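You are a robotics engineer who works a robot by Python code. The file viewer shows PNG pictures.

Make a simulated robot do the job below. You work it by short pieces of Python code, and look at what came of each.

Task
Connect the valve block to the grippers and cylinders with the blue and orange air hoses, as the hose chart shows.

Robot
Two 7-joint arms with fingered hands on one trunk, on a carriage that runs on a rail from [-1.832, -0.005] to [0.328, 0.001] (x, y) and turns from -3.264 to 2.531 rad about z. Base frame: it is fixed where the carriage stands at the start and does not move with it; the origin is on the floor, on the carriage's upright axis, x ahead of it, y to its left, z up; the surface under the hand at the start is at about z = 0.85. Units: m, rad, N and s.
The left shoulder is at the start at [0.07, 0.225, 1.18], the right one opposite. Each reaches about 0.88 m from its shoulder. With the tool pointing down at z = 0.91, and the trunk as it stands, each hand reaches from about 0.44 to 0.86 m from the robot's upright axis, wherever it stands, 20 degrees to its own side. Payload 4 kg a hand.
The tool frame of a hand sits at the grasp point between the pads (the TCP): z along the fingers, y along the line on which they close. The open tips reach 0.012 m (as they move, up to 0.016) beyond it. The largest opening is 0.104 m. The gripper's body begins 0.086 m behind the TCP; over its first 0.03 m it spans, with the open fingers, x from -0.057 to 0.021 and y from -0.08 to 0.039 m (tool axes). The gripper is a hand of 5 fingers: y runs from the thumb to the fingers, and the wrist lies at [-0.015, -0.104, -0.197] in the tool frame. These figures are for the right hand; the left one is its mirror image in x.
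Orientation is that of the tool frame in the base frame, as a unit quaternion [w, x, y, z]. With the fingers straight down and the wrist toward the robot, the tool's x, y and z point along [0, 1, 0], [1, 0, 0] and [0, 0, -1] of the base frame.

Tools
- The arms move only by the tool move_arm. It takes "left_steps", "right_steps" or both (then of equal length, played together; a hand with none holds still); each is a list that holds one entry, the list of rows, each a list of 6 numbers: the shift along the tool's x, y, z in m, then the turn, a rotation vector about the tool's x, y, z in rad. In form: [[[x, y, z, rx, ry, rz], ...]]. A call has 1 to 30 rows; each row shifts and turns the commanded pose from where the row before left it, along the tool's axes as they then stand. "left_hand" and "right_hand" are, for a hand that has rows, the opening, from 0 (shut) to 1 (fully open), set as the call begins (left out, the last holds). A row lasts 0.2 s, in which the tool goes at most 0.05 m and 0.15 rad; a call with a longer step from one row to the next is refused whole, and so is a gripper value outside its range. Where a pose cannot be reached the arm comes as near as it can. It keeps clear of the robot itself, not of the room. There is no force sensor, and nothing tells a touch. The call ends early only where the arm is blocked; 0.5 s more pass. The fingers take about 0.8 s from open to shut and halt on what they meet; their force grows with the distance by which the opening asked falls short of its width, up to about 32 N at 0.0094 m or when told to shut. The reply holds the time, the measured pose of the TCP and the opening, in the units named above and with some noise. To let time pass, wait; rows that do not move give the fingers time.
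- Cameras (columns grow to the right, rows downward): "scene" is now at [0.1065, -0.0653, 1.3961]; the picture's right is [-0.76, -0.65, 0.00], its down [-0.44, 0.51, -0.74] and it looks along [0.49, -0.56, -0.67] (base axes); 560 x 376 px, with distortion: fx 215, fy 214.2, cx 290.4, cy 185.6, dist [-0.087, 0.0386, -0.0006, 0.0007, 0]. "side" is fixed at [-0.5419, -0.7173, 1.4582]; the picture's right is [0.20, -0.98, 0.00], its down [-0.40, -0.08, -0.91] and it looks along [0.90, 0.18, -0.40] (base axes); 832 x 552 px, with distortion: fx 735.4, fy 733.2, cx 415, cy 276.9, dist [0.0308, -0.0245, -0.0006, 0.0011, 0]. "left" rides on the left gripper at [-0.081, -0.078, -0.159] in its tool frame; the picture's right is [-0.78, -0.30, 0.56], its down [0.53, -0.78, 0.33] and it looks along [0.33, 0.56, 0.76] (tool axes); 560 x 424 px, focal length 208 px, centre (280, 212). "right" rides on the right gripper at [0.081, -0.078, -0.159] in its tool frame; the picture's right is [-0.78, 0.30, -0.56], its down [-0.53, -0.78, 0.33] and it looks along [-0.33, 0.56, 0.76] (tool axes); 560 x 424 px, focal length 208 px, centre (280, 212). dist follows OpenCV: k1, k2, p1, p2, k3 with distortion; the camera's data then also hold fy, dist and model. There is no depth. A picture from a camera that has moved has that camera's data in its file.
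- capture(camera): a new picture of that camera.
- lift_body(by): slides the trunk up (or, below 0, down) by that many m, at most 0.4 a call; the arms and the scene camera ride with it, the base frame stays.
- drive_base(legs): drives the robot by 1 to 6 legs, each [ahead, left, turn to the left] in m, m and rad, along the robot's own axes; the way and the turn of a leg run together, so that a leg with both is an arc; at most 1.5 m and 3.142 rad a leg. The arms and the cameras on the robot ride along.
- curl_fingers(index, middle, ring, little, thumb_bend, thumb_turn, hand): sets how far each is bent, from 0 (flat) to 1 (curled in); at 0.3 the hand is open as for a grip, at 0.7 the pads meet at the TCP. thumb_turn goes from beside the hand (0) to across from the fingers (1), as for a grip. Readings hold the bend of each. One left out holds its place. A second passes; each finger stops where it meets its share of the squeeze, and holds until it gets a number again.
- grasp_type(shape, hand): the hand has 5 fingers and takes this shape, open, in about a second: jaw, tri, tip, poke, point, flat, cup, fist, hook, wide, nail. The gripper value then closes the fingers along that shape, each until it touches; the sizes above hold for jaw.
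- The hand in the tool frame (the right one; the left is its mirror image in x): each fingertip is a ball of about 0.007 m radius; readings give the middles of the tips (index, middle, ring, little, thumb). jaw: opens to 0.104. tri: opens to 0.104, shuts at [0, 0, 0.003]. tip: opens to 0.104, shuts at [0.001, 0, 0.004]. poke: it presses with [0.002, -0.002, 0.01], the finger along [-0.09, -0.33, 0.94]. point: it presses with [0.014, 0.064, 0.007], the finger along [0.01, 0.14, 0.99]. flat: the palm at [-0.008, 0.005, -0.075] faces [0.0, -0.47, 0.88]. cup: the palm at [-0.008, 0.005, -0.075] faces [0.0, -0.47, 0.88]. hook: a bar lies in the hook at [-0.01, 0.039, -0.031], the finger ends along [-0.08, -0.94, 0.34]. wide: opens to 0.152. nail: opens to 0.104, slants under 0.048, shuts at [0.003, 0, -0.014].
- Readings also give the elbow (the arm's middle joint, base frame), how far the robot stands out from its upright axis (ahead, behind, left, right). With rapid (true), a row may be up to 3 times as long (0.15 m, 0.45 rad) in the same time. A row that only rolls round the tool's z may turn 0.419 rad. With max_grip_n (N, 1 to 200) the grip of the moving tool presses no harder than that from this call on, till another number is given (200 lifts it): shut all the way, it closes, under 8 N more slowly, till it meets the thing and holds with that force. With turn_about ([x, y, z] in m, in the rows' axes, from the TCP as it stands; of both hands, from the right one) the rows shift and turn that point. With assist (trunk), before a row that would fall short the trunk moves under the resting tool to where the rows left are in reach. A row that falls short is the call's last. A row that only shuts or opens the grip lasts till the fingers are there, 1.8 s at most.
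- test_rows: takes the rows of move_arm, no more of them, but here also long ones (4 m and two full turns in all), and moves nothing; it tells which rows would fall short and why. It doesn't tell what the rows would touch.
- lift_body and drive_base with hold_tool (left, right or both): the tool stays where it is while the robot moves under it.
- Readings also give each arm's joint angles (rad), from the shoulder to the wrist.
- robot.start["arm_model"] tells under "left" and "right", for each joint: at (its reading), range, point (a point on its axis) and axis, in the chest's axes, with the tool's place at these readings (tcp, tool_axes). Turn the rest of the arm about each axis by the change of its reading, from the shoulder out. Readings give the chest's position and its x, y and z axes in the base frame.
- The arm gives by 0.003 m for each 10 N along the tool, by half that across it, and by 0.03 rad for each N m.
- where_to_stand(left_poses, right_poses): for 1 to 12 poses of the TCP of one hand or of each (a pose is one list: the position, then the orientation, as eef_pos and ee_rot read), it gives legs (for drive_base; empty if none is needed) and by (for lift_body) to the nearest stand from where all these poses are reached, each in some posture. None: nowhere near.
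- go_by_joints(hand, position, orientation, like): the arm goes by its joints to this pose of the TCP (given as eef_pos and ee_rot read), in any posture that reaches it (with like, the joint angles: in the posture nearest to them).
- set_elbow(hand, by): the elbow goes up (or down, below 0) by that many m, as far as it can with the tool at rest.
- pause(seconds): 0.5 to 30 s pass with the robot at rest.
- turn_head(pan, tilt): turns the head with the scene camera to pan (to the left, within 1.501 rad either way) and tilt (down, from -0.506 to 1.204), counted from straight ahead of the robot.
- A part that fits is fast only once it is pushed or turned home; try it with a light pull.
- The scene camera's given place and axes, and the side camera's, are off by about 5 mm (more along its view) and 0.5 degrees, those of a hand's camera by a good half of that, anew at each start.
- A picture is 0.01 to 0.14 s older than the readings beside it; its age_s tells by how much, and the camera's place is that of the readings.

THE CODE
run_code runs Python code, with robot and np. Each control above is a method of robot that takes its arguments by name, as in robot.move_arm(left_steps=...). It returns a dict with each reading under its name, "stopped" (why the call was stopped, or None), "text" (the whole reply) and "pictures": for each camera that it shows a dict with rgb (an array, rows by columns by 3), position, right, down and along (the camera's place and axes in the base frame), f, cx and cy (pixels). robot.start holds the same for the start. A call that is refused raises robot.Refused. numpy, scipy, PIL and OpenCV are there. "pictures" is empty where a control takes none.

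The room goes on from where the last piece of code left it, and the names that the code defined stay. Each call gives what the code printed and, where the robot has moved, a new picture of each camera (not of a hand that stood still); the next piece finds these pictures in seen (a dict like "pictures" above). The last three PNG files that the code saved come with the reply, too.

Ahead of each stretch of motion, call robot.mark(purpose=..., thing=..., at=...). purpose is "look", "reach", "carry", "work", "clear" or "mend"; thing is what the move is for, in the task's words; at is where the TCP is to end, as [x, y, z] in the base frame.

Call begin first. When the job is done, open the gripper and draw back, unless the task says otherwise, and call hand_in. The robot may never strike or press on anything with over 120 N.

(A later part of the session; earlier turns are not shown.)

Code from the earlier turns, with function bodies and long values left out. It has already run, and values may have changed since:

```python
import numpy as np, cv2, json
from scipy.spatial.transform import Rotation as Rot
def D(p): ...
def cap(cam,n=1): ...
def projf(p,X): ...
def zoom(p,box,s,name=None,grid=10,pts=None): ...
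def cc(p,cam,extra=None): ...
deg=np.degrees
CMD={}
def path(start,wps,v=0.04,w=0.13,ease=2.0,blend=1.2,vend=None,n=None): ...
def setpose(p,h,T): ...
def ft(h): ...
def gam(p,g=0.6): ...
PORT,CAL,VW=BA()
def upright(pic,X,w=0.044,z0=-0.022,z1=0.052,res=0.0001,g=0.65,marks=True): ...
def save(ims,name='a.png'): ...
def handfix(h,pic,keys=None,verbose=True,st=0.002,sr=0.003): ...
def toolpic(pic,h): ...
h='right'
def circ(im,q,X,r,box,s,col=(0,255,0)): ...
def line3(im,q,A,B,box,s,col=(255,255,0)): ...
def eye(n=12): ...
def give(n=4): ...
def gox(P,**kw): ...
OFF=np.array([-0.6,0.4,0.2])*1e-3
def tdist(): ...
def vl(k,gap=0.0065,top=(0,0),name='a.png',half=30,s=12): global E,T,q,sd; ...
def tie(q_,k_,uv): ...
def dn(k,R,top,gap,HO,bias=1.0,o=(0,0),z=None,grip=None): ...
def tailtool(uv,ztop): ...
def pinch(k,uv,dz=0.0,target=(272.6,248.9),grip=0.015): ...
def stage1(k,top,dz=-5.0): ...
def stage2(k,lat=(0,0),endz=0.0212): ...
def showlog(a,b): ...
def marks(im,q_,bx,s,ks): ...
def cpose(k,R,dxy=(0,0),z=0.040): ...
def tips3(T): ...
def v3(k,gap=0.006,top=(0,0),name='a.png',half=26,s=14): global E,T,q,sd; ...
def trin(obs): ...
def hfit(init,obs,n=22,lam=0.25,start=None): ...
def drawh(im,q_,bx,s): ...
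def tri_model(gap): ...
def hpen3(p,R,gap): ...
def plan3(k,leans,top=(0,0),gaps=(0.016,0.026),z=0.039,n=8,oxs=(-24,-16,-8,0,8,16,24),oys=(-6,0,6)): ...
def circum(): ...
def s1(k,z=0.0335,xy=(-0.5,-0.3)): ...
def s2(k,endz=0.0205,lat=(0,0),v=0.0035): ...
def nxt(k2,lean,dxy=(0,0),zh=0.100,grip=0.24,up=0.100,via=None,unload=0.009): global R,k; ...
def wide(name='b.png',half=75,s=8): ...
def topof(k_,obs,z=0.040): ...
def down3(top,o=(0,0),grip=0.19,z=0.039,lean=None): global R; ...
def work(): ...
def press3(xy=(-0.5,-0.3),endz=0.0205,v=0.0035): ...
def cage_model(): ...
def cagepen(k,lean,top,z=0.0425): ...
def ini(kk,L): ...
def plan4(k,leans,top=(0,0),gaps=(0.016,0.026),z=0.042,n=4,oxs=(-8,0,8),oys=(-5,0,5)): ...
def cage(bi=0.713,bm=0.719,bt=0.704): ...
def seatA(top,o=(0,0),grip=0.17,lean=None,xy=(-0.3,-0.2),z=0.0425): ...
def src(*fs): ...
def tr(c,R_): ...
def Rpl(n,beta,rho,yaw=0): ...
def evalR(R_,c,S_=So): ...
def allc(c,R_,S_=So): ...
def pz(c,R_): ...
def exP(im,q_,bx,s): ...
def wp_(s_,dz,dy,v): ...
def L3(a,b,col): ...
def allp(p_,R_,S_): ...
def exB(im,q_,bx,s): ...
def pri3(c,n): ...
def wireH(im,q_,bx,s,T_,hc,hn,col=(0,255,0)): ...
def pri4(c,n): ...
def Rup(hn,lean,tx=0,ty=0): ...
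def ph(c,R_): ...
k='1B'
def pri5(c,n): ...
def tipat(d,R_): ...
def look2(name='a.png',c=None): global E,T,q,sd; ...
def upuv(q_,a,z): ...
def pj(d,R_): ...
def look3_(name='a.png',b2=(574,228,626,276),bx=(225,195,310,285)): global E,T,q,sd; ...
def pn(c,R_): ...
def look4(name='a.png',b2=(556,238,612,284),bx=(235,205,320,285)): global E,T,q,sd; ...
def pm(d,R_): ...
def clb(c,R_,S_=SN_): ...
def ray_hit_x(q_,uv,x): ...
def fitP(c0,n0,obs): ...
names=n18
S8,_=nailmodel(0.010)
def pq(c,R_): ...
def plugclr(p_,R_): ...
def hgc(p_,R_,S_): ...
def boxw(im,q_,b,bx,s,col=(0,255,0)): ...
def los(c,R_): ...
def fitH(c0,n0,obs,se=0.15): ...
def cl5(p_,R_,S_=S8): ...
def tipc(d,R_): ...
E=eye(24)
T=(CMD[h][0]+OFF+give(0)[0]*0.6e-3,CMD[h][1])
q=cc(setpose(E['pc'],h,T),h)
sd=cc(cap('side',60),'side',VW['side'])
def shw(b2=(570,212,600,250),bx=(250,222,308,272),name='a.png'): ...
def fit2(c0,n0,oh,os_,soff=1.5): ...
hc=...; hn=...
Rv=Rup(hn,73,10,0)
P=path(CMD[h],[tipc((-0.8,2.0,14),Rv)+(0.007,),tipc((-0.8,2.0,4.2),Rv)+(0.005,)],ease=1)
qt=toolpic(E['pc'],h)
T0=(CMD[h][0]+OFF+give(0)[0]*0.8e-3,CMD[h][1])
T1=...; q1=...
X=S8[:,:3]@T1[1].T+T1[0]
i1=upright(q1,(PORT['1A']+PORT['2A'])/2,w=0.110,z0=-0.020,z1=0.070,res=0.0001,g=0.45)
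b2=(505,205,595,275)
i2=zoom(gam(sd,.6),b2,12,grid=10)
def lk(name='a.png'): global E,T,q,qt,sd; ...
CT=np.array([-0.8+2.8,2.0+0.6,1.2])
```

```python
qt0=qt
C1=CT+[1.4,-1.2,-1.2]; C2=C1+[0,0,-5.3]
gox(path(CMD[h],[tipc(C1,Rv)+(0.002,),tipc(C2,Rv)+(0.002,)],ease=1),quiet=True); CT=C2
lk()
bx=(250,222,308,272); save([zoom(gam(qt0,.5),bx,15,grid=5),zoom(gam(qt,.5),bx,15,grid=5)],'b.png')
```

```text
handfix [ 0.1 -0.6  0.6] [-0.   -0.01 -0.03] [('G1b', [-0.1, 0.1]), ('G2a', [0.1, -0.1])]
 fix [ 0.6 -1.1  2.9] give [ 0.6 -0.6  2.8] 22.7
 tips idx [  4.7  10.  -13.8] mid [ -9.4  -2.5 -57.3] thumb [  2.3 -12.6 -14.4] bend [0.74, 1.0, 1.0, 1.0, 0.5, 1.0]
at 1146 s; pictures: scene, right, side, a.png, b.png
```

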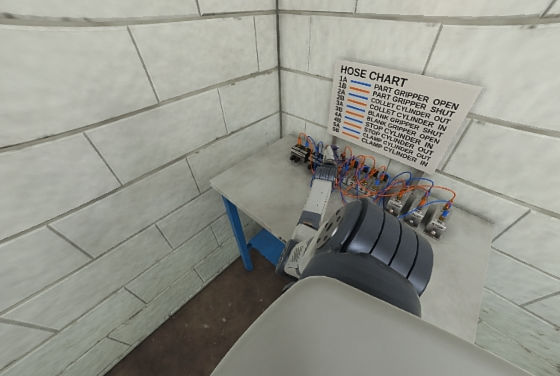

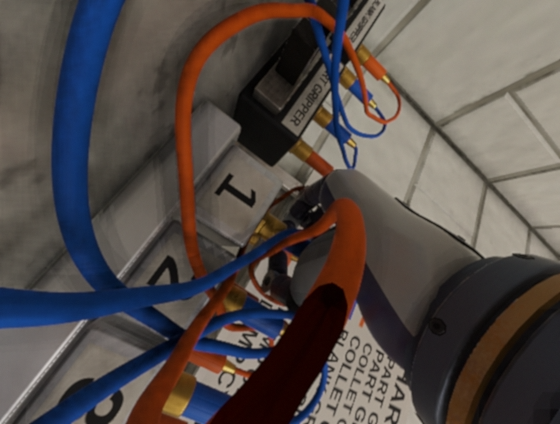

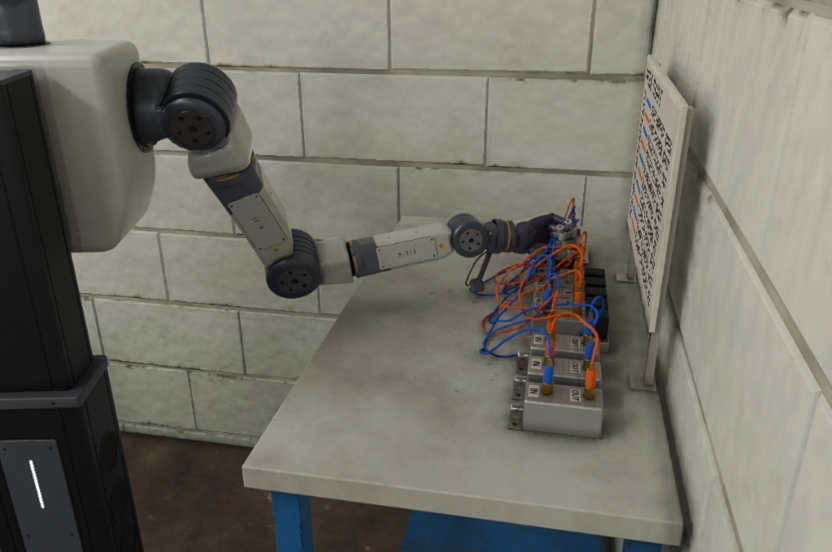

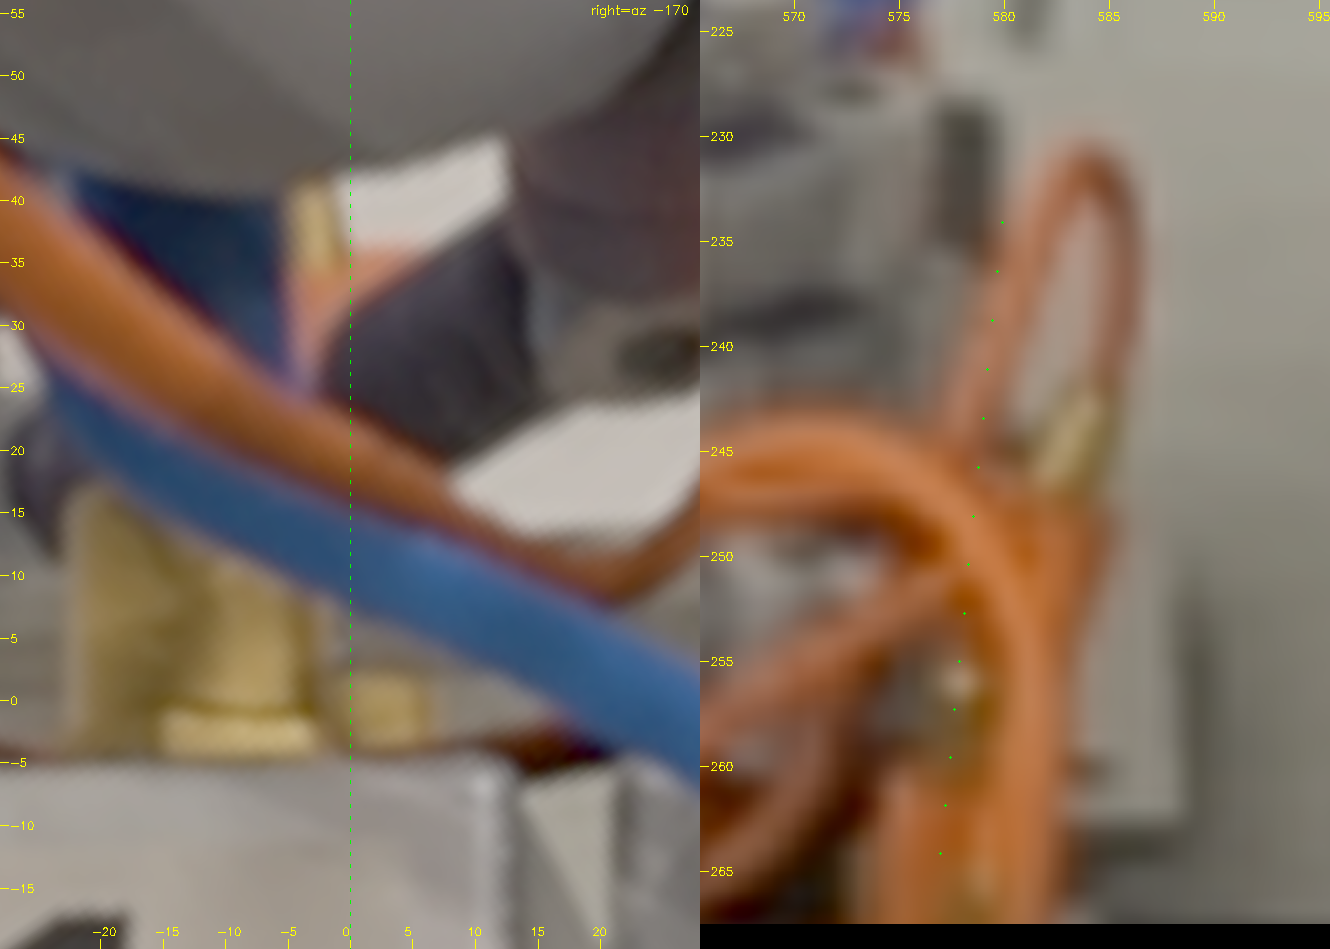

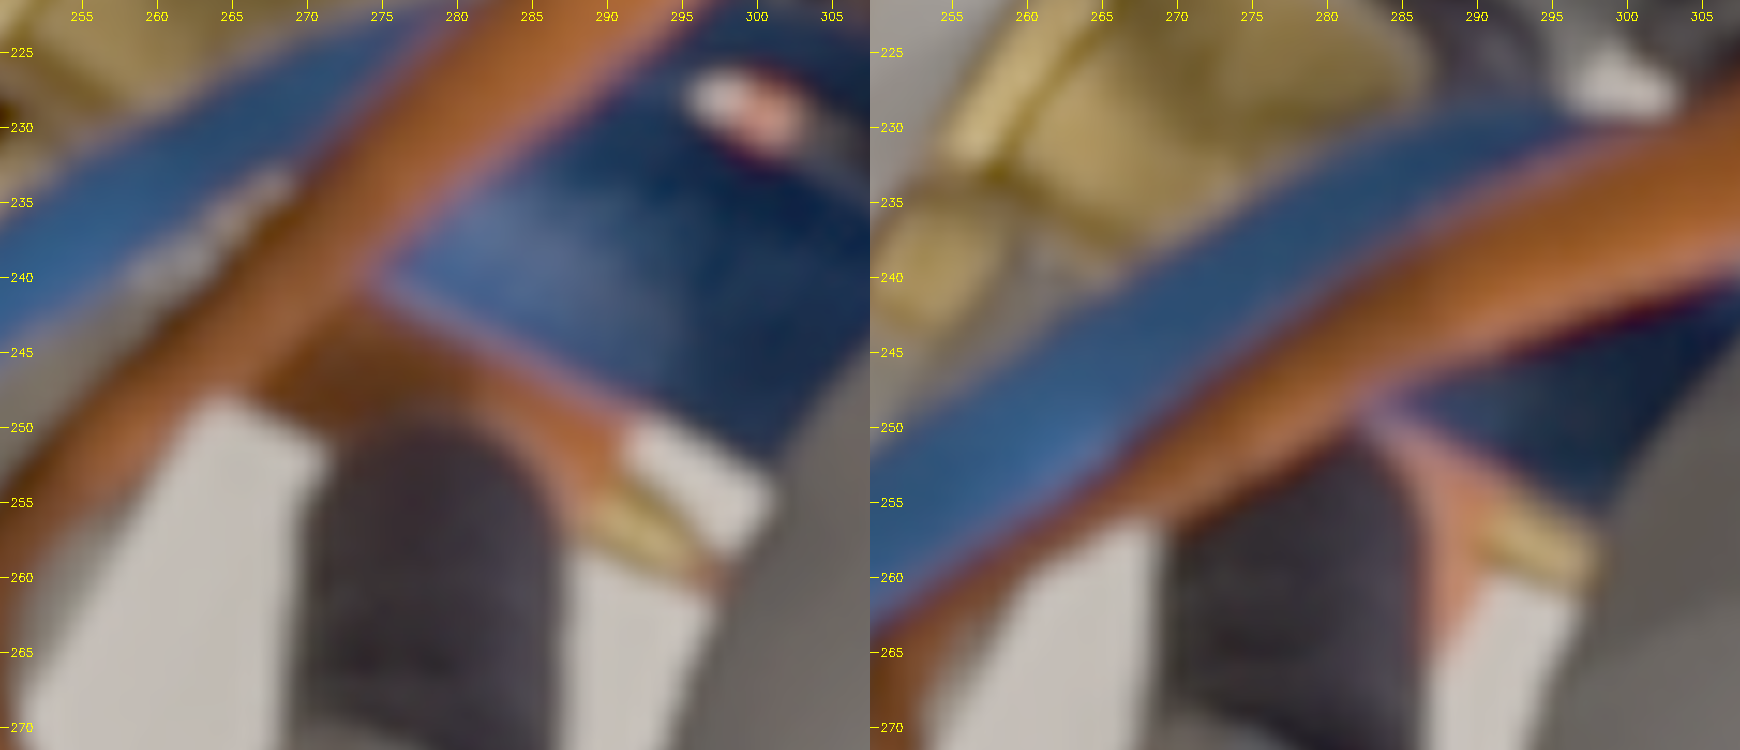

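```python
E2=eye(60); q2=cc(setpose(E2['pc'],h,T),h)
im=upright(q2,PORT[k],w=0.030,z0=-0.008,z1=0.016,res=0.00003,g=0.5)
g_=im.astype(float); lo,hi=60,150; im2=np.clip((g_-lo)/(hi-lo)*255,0,255).astype(np.uint8)
save([im,im2],'a.png')
uv=projf(q2,PORT[k])[0]; print(uv); bx=(int(uv[0]-14),int(uv[1]-14),int(uv[0]+22),int(uv[1]+18)); z_=zoom(gam(q2,.5),bx,24,grid=5); z2=np.clip((z_.astype(float)-60)/90*255,0,255).astype(np.uint8)
circ(z2,q2,PORT[k],0.0025,bx,24,(0,255,0)); save([z_,z2],'b.png')
```

```text
[256.259  237.1374]
at 1146 s; pictures: a.png, b.png
```

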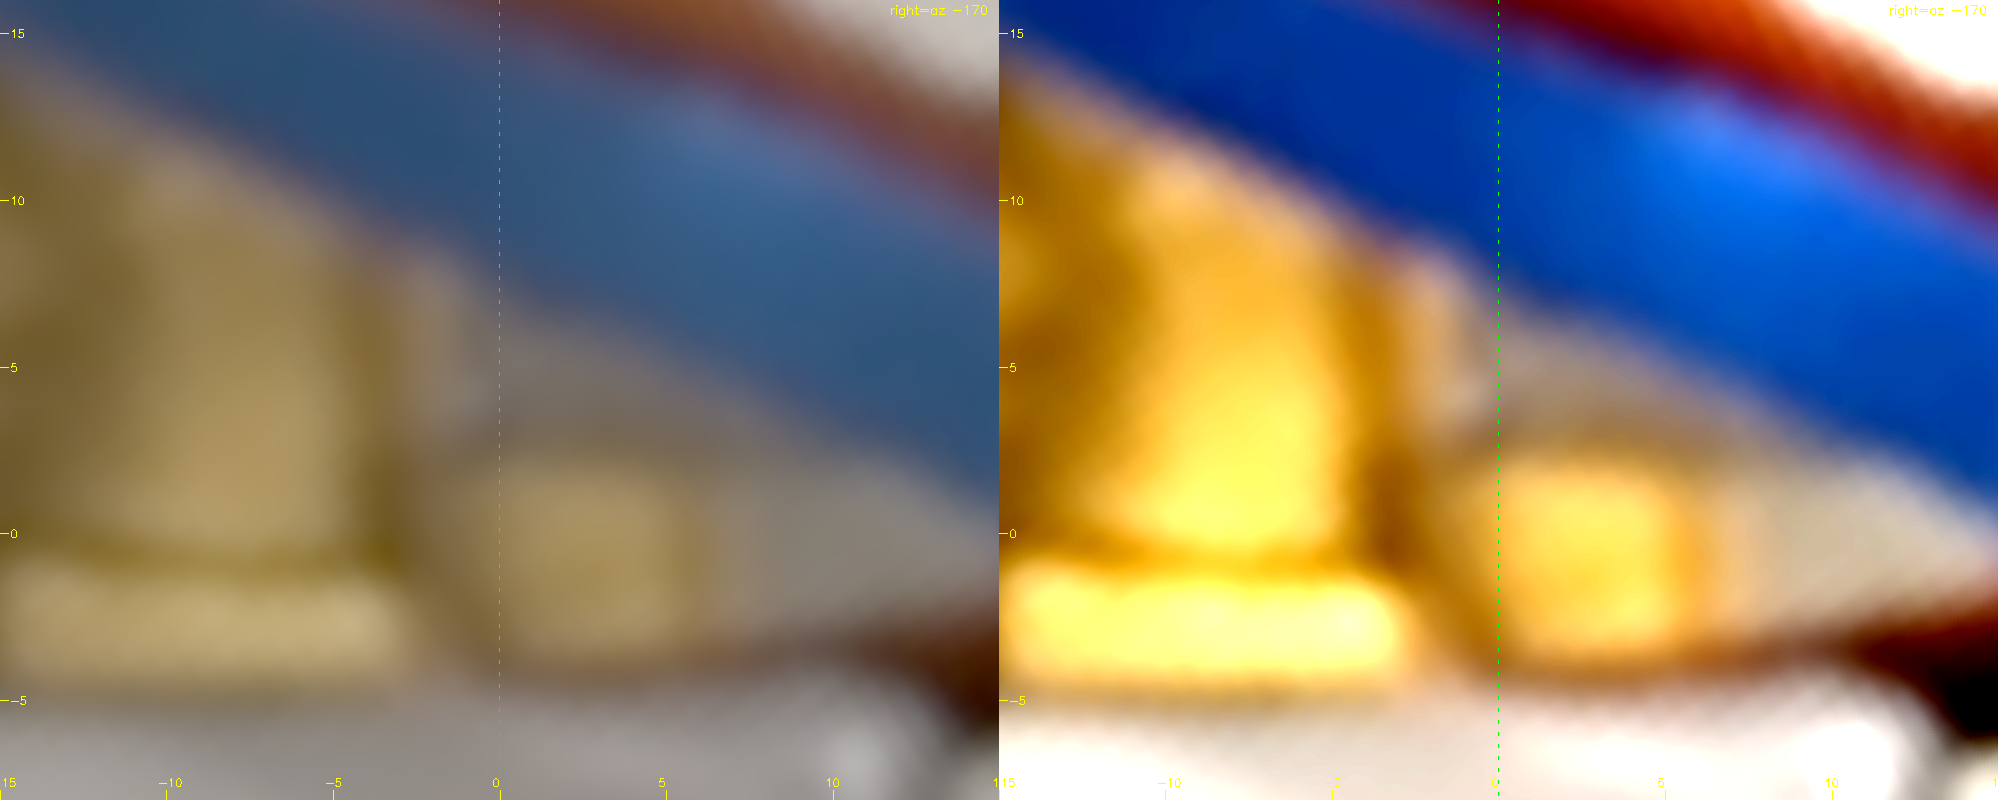

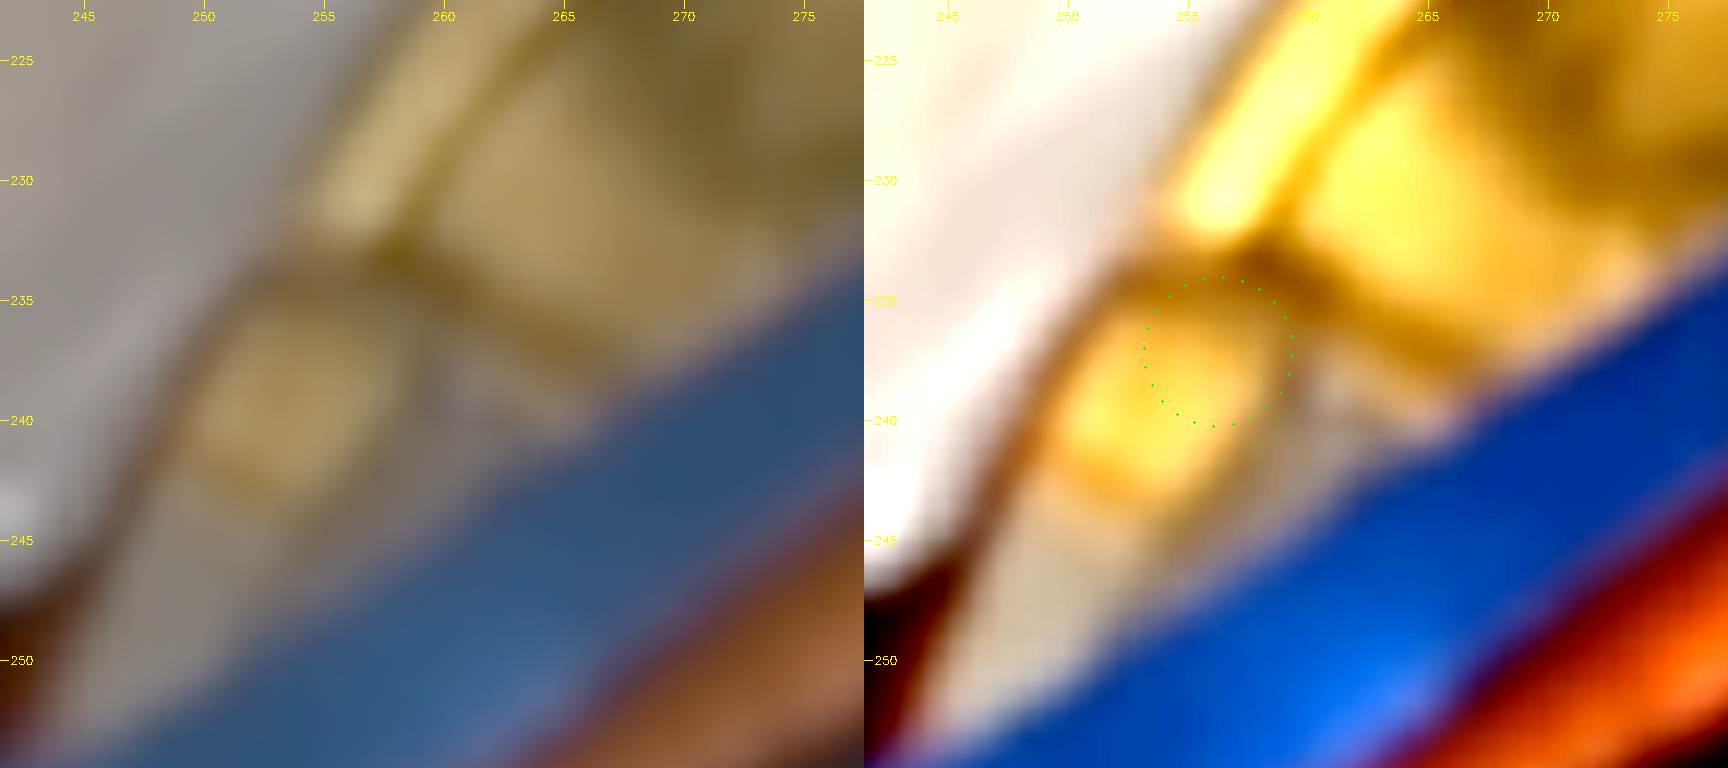

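```python
sd0=sd; qt0=qt
C1=CT+[0,0,3.0]; C2=CT+[0,-1.8,5.0]
gox(path(CMD[h],[tipc(C1,Rv)+(0.003,),tipc(C2,Rv)+(0.002,)],ease=1),quiet=True); CT=C2; print(CT)
lk()
E2=eye(50); q2=cc(setpose(E2['pc'],h,T),h)
im=upright(q2,PORT[k],w=0.036,z0=-0.008,z1=0.046,res=0.00005,g=0.5); im2=np.clip((im.astype(float)-40)/130*255,0,255).astype(np.uint8)
save([im,im2],'b.png')
```

```text
[ 3.4 -0.4 -0.3]
handfix [ 0.1 -0.7 -0.1] [-0.    0.02 -0.04] [('G1b', [-0.2, 0.1]), ('G2a', [0.2, -0.1])]
 fix [ 1.  -1.1 -0.7] give [ 1.  -0.6 -0.7] 23.4
 tips idx [  2.8  10.3 -13. ] mid [ -9.2  -3.4 -55.2] thumb [  2.8 -13.1 -14. ] bend [0.74, 0.98, 1.0, 1.0, 0.5, 1.0]
at 1147 s; pictures: scene, side, a.png, b.png
```

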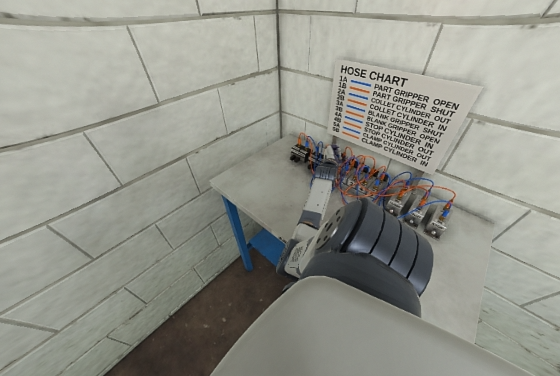

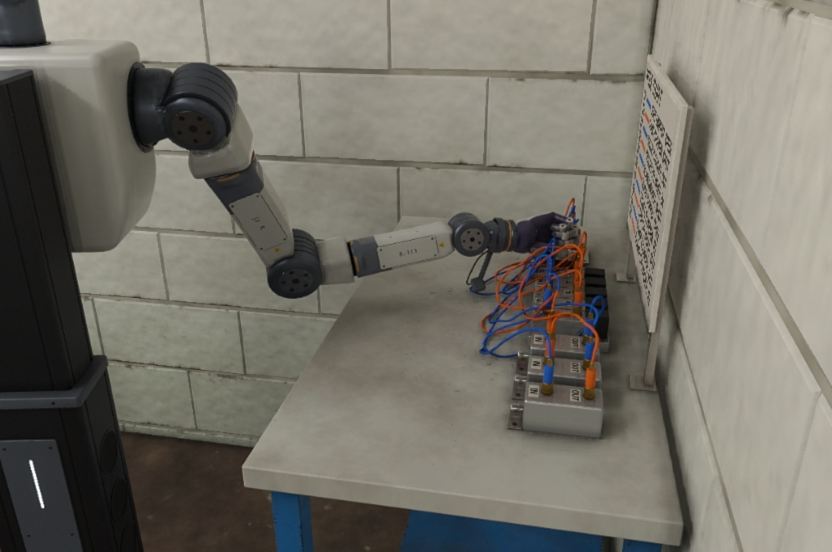

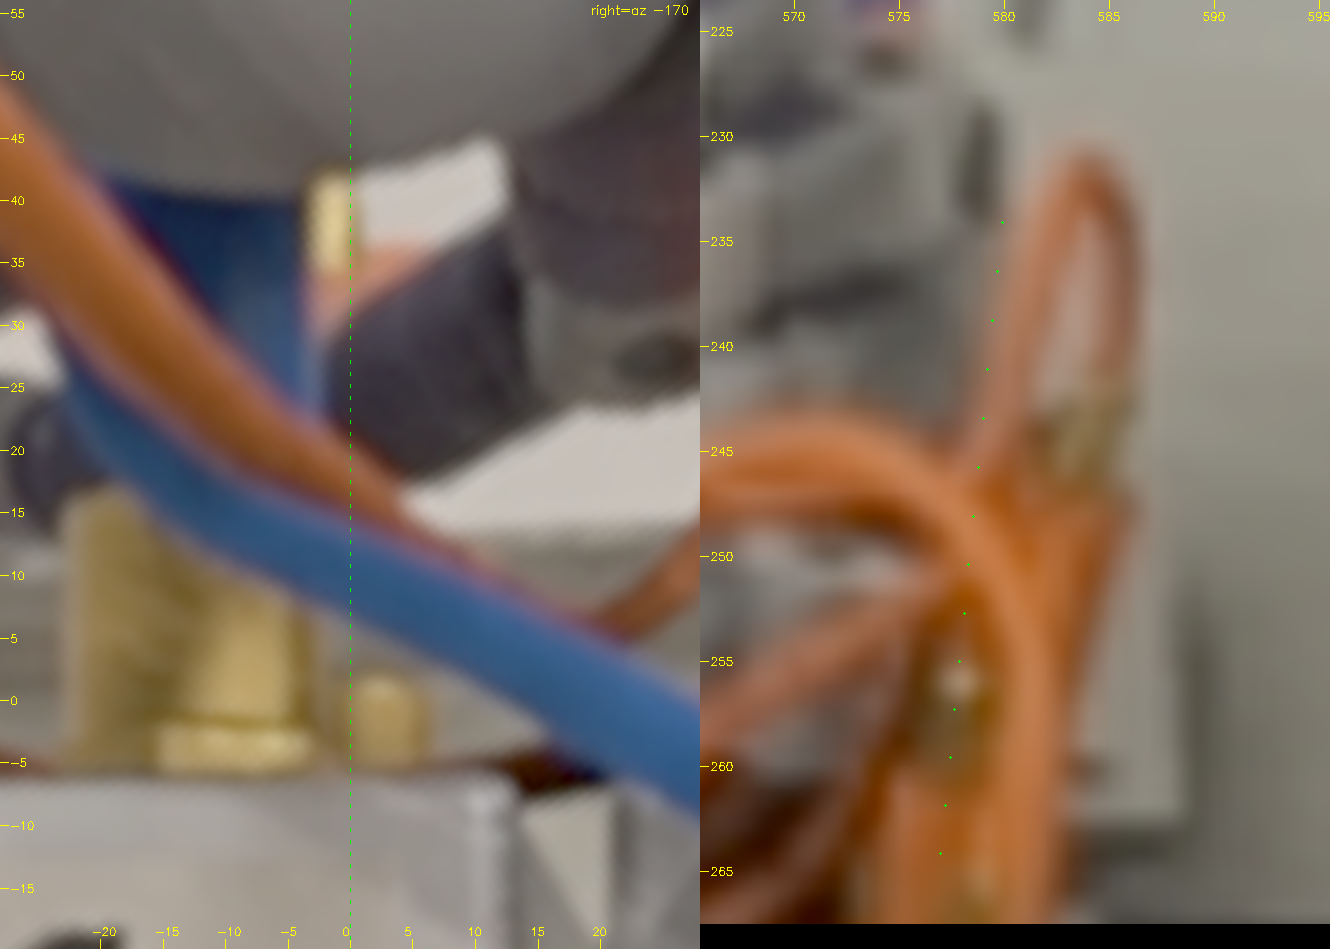

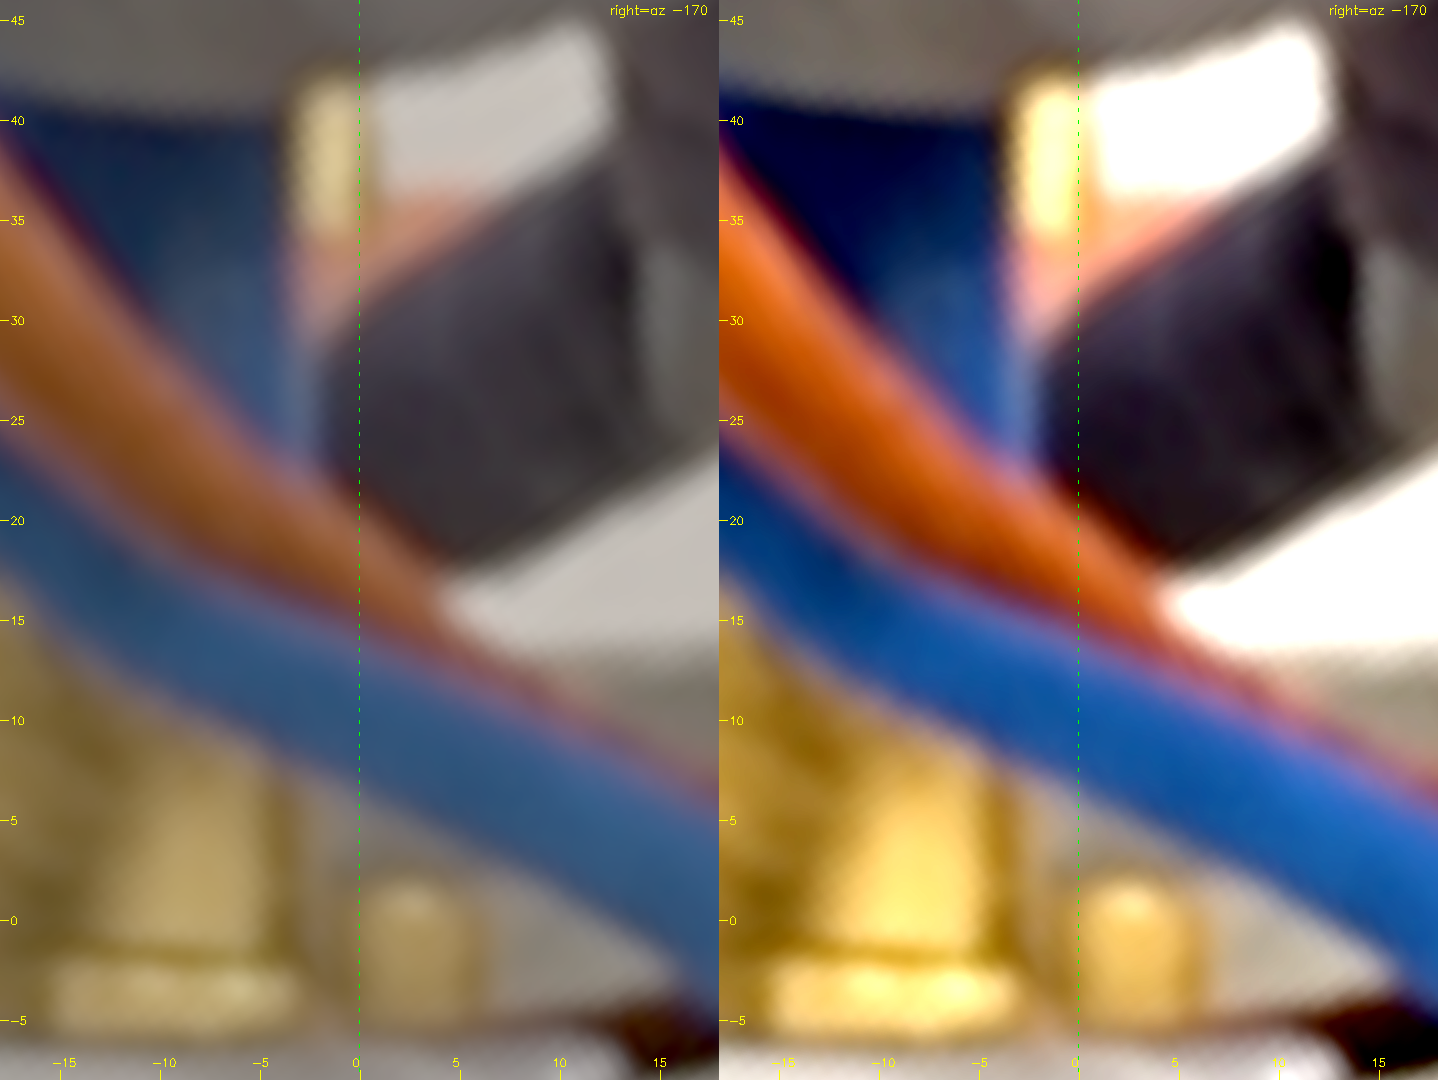

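```python
qt=toolpic(E2['pc'],h); sd=cc(cap('side',80),'side',VW['side'])
shw(b2=(568,228,598,266),bx=(255,228,308,272))
print(T[0]+T[1]@(hc+hn*0.0225)-PORT['1B'])
```

```text
[ 0.0044 -0.0015 -0.001 ]
at 1147 s; pictures: a.png
```

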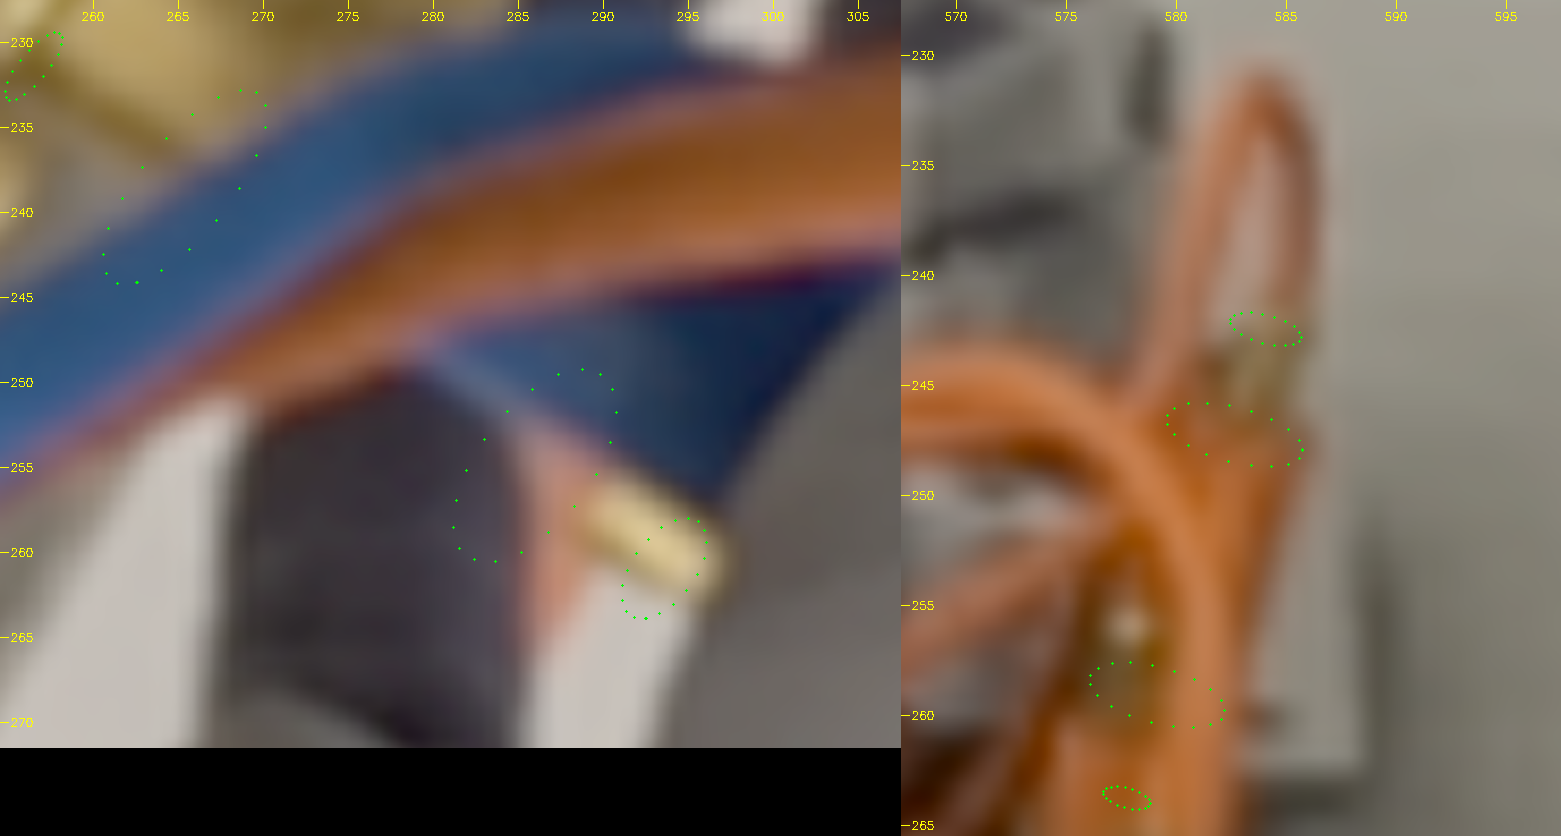

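```python
C1=CT+[-0.8,0.5,1.5]; C2=CT+[-3.4,2.1,1.2]
gox(path(CMD[h],[tipc(C1,Rv)+(0.002,),tipc(C2,Rv)+(0.002,)],ease=1),quiet=True); CT=C2; print(CT)
def lk2():
    global E2,q2,qt
    lk(); E2=eye(50); q2=cc(setpose(E2['pc'],h,T),h); qt=toolpic(E2['pc'],h)
    im=upright(q2,PORT[k],w=0.036,z0=-0.008,z1=0.046,res=0.00005,g=0.5); im2=np.clip((im.astype(float)-40)/130*255,0,255).astype(np.uint8)
    save([im,im2],'b.png'); shw(b2=(568,228,598,266),bx=(255,228,308,272),name='c.png'); print(' model tip',((T[0]+T[1]@(hc+hn*0.0225)-PORT['1B'])*1e3).round(1))
lk2()
```

```text
[-0.   1.7  0.9]
handfix [ 0.4 -0.6 -0.4] [-0.    0.03 -0.04] [('G1b', [-0.2, 0.0]), ('G2a', [0.2, -0.1])]
 fix [ 1.2 -0.4 -0.8] give [ 1.   0.2 -0.4] 23.2
 tips idx [  2.8  10.3 -13. ] mid [ -9.2  -3.4 -55.2] thumb [  3.1 -12.8 -14.9] bend [0.74, 0.98, 0.99, 1.0, 0.5, 1.0]
 model tip [1.2 1.3 0.1]
at 1148 s; pictures: scene, side, a.png, b.png, c.png
```

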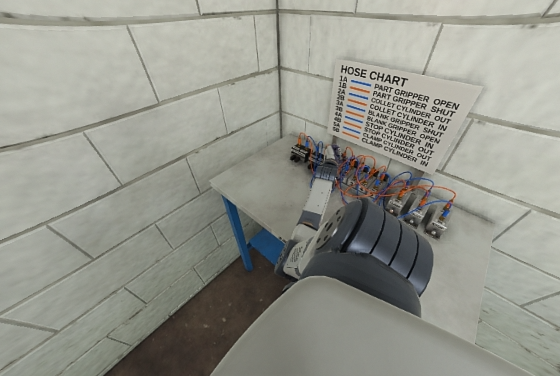

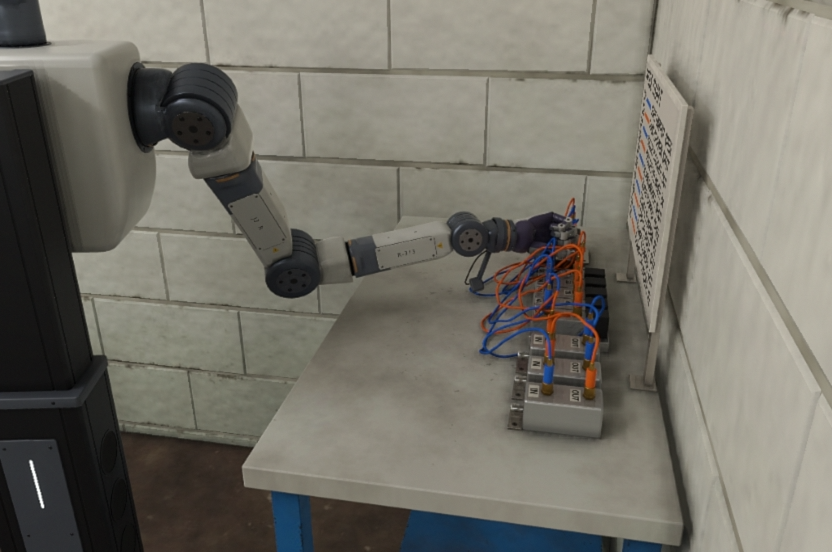

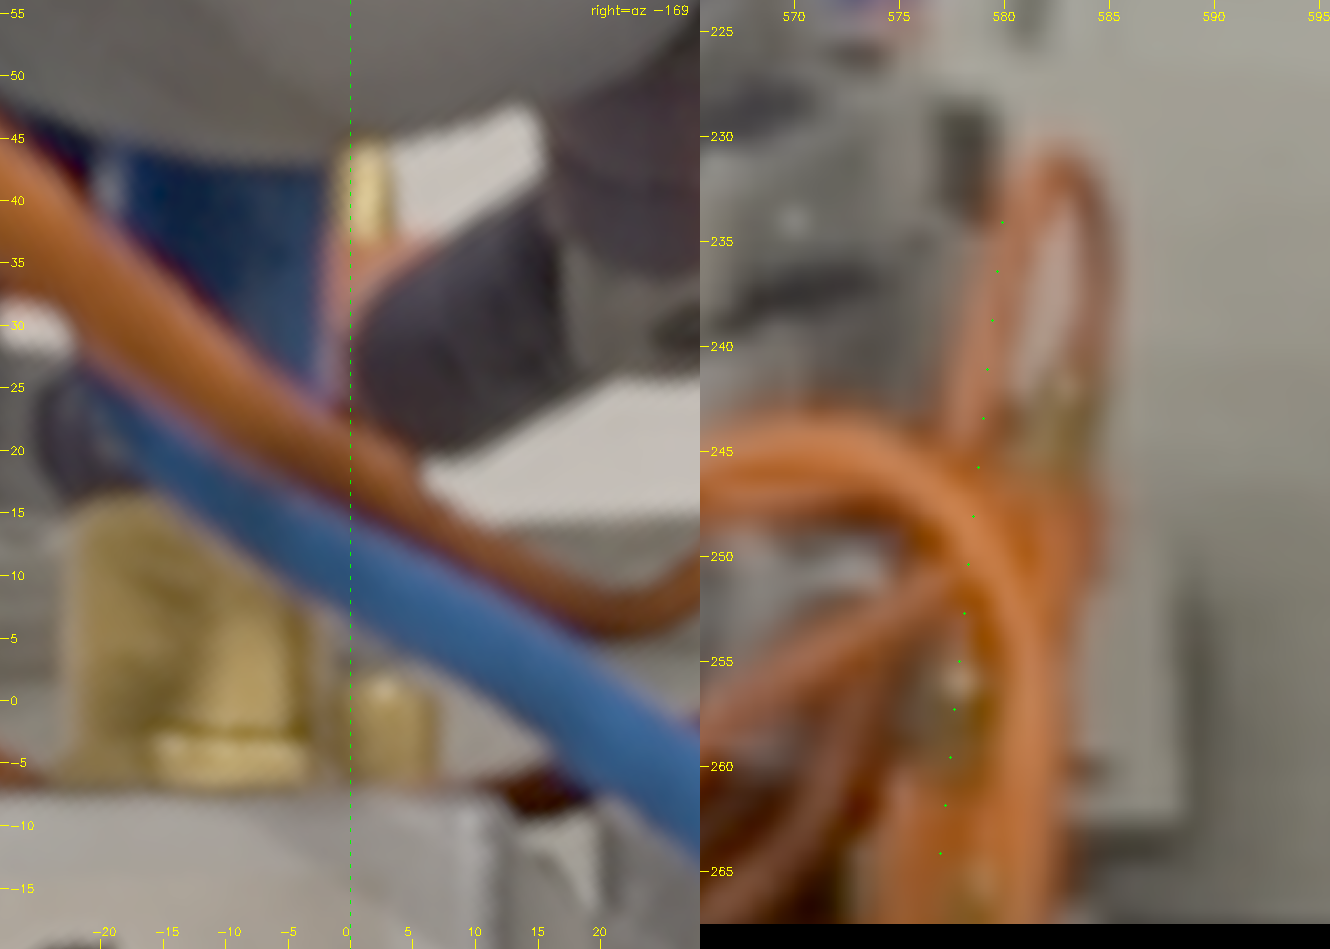

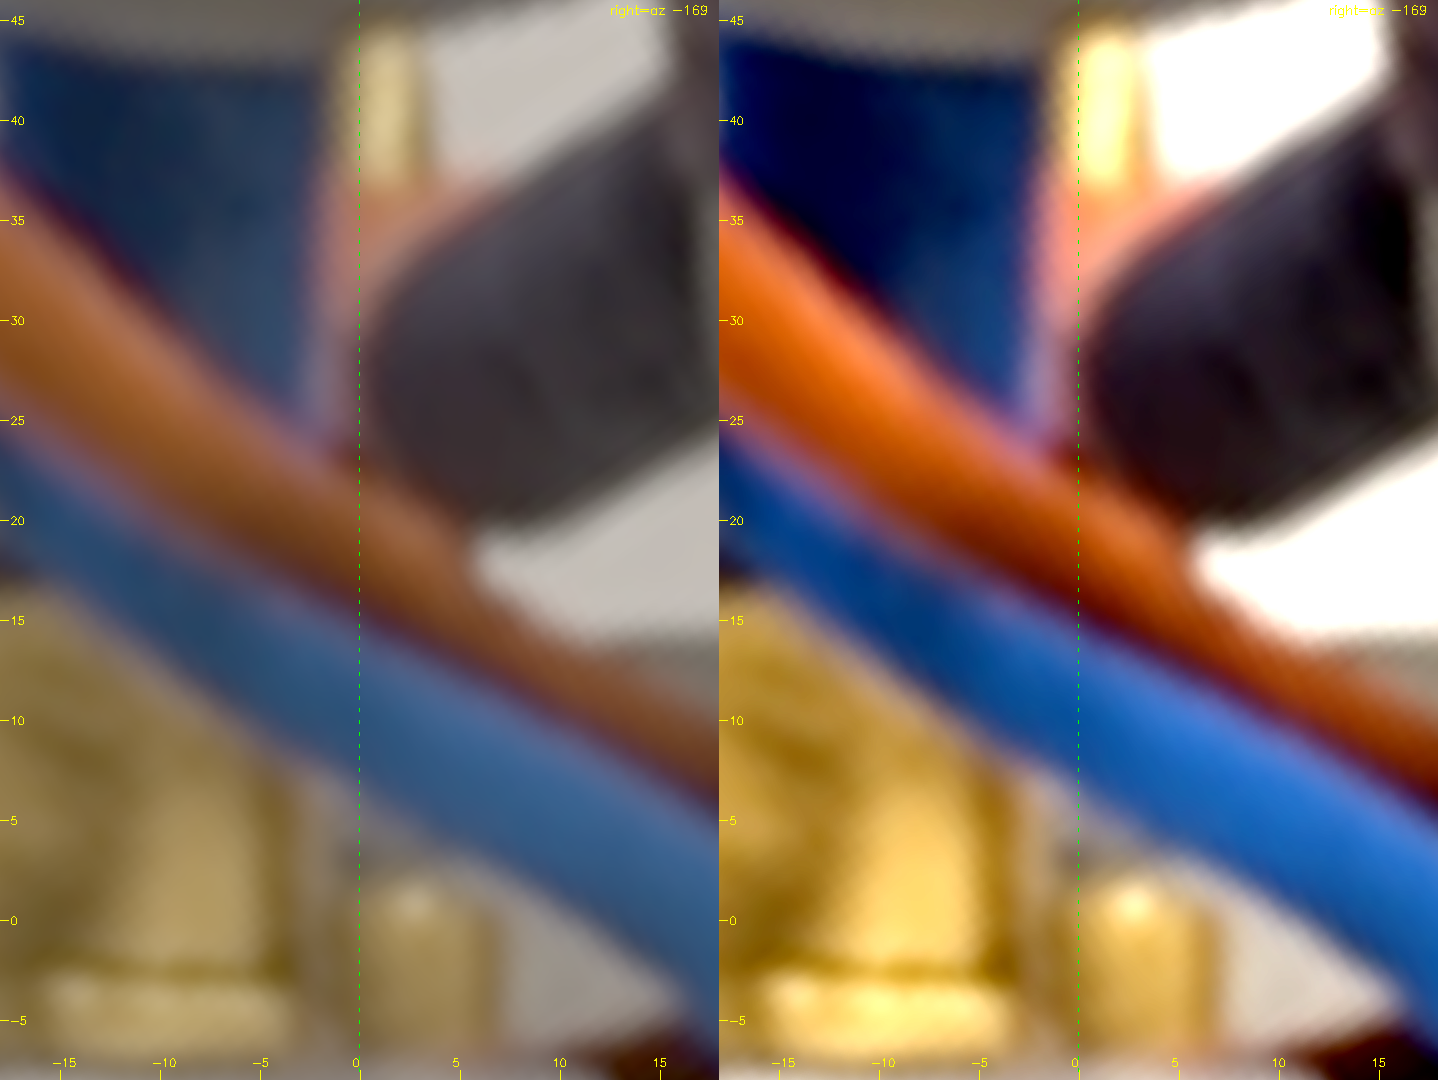

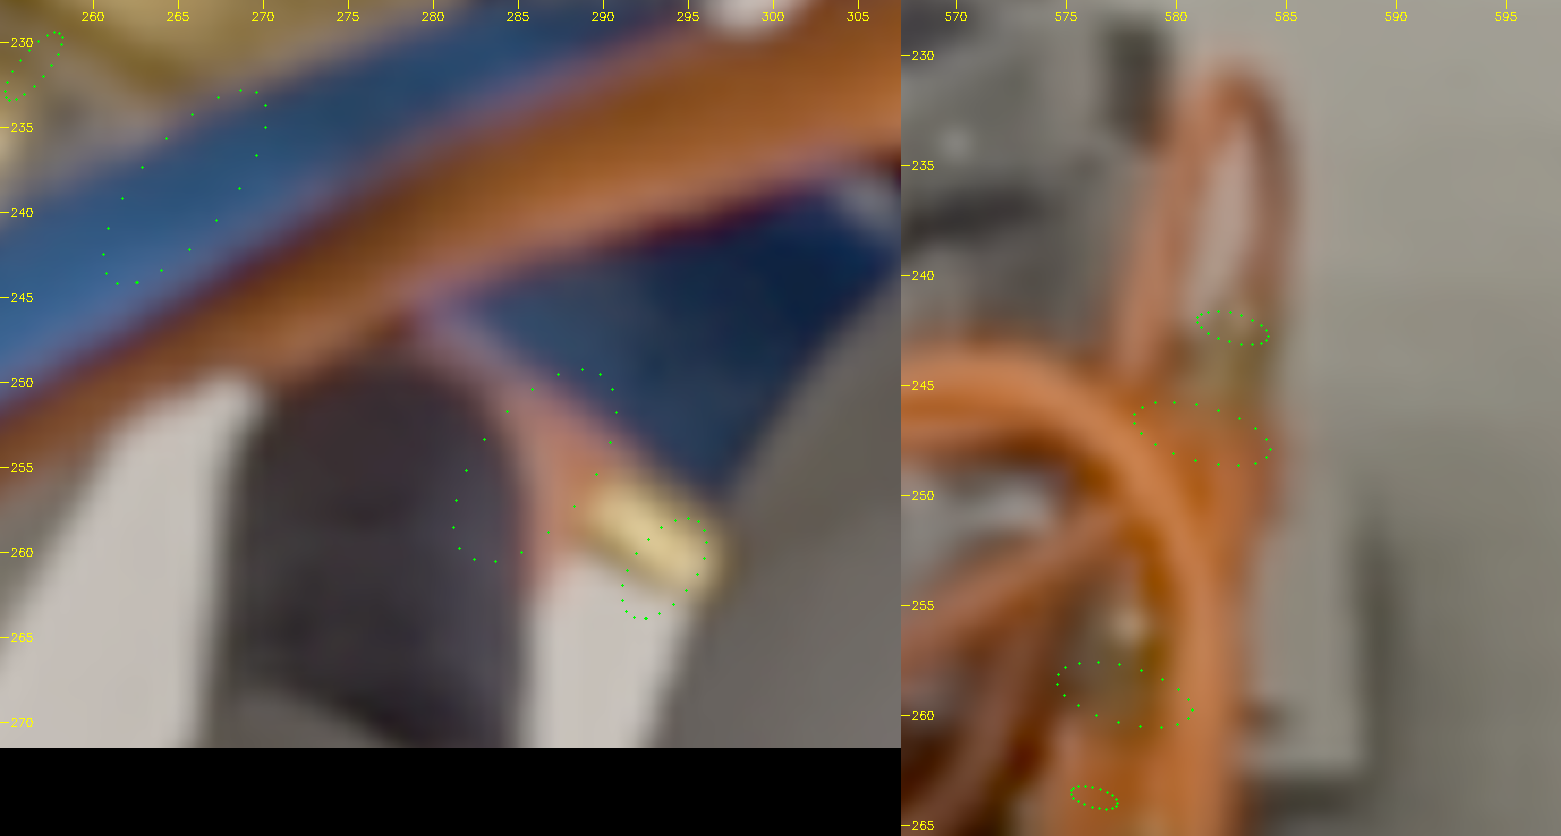

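```python
C2=CT+[0.4,-0.2,-5.0]
gox(path(CMD[h],[tipc(C2,Rv)+(0.002,)],ease=1),quiet=True); CT=C2; print(CT)
lk2()
```

```text
[ 0.4  1.5 -4.1]
handfix [ 0.5 -0.3 -0.2] [ 0.01  0.04 -0.01] [('G2a', [-0.1, -0.0]), ('3A', [0.1, 0.0])]
 fix [-0.  -0.8  1.2] give [-0.6 -0.6  1.7] 23.2
 tips idx [  2.8  10.3 -13. ] mid [ -9.   -3.7 -56.2] thumb [  2.  -12.8 -14.8] bend [0.74, 0.99, 1.0, 1.0, 0.5, 1.0]
 model tip [ 0.4  0.7 -2.9]
at 1150 s; pictures: scene, right, side, a.png, b.png, c.png
```

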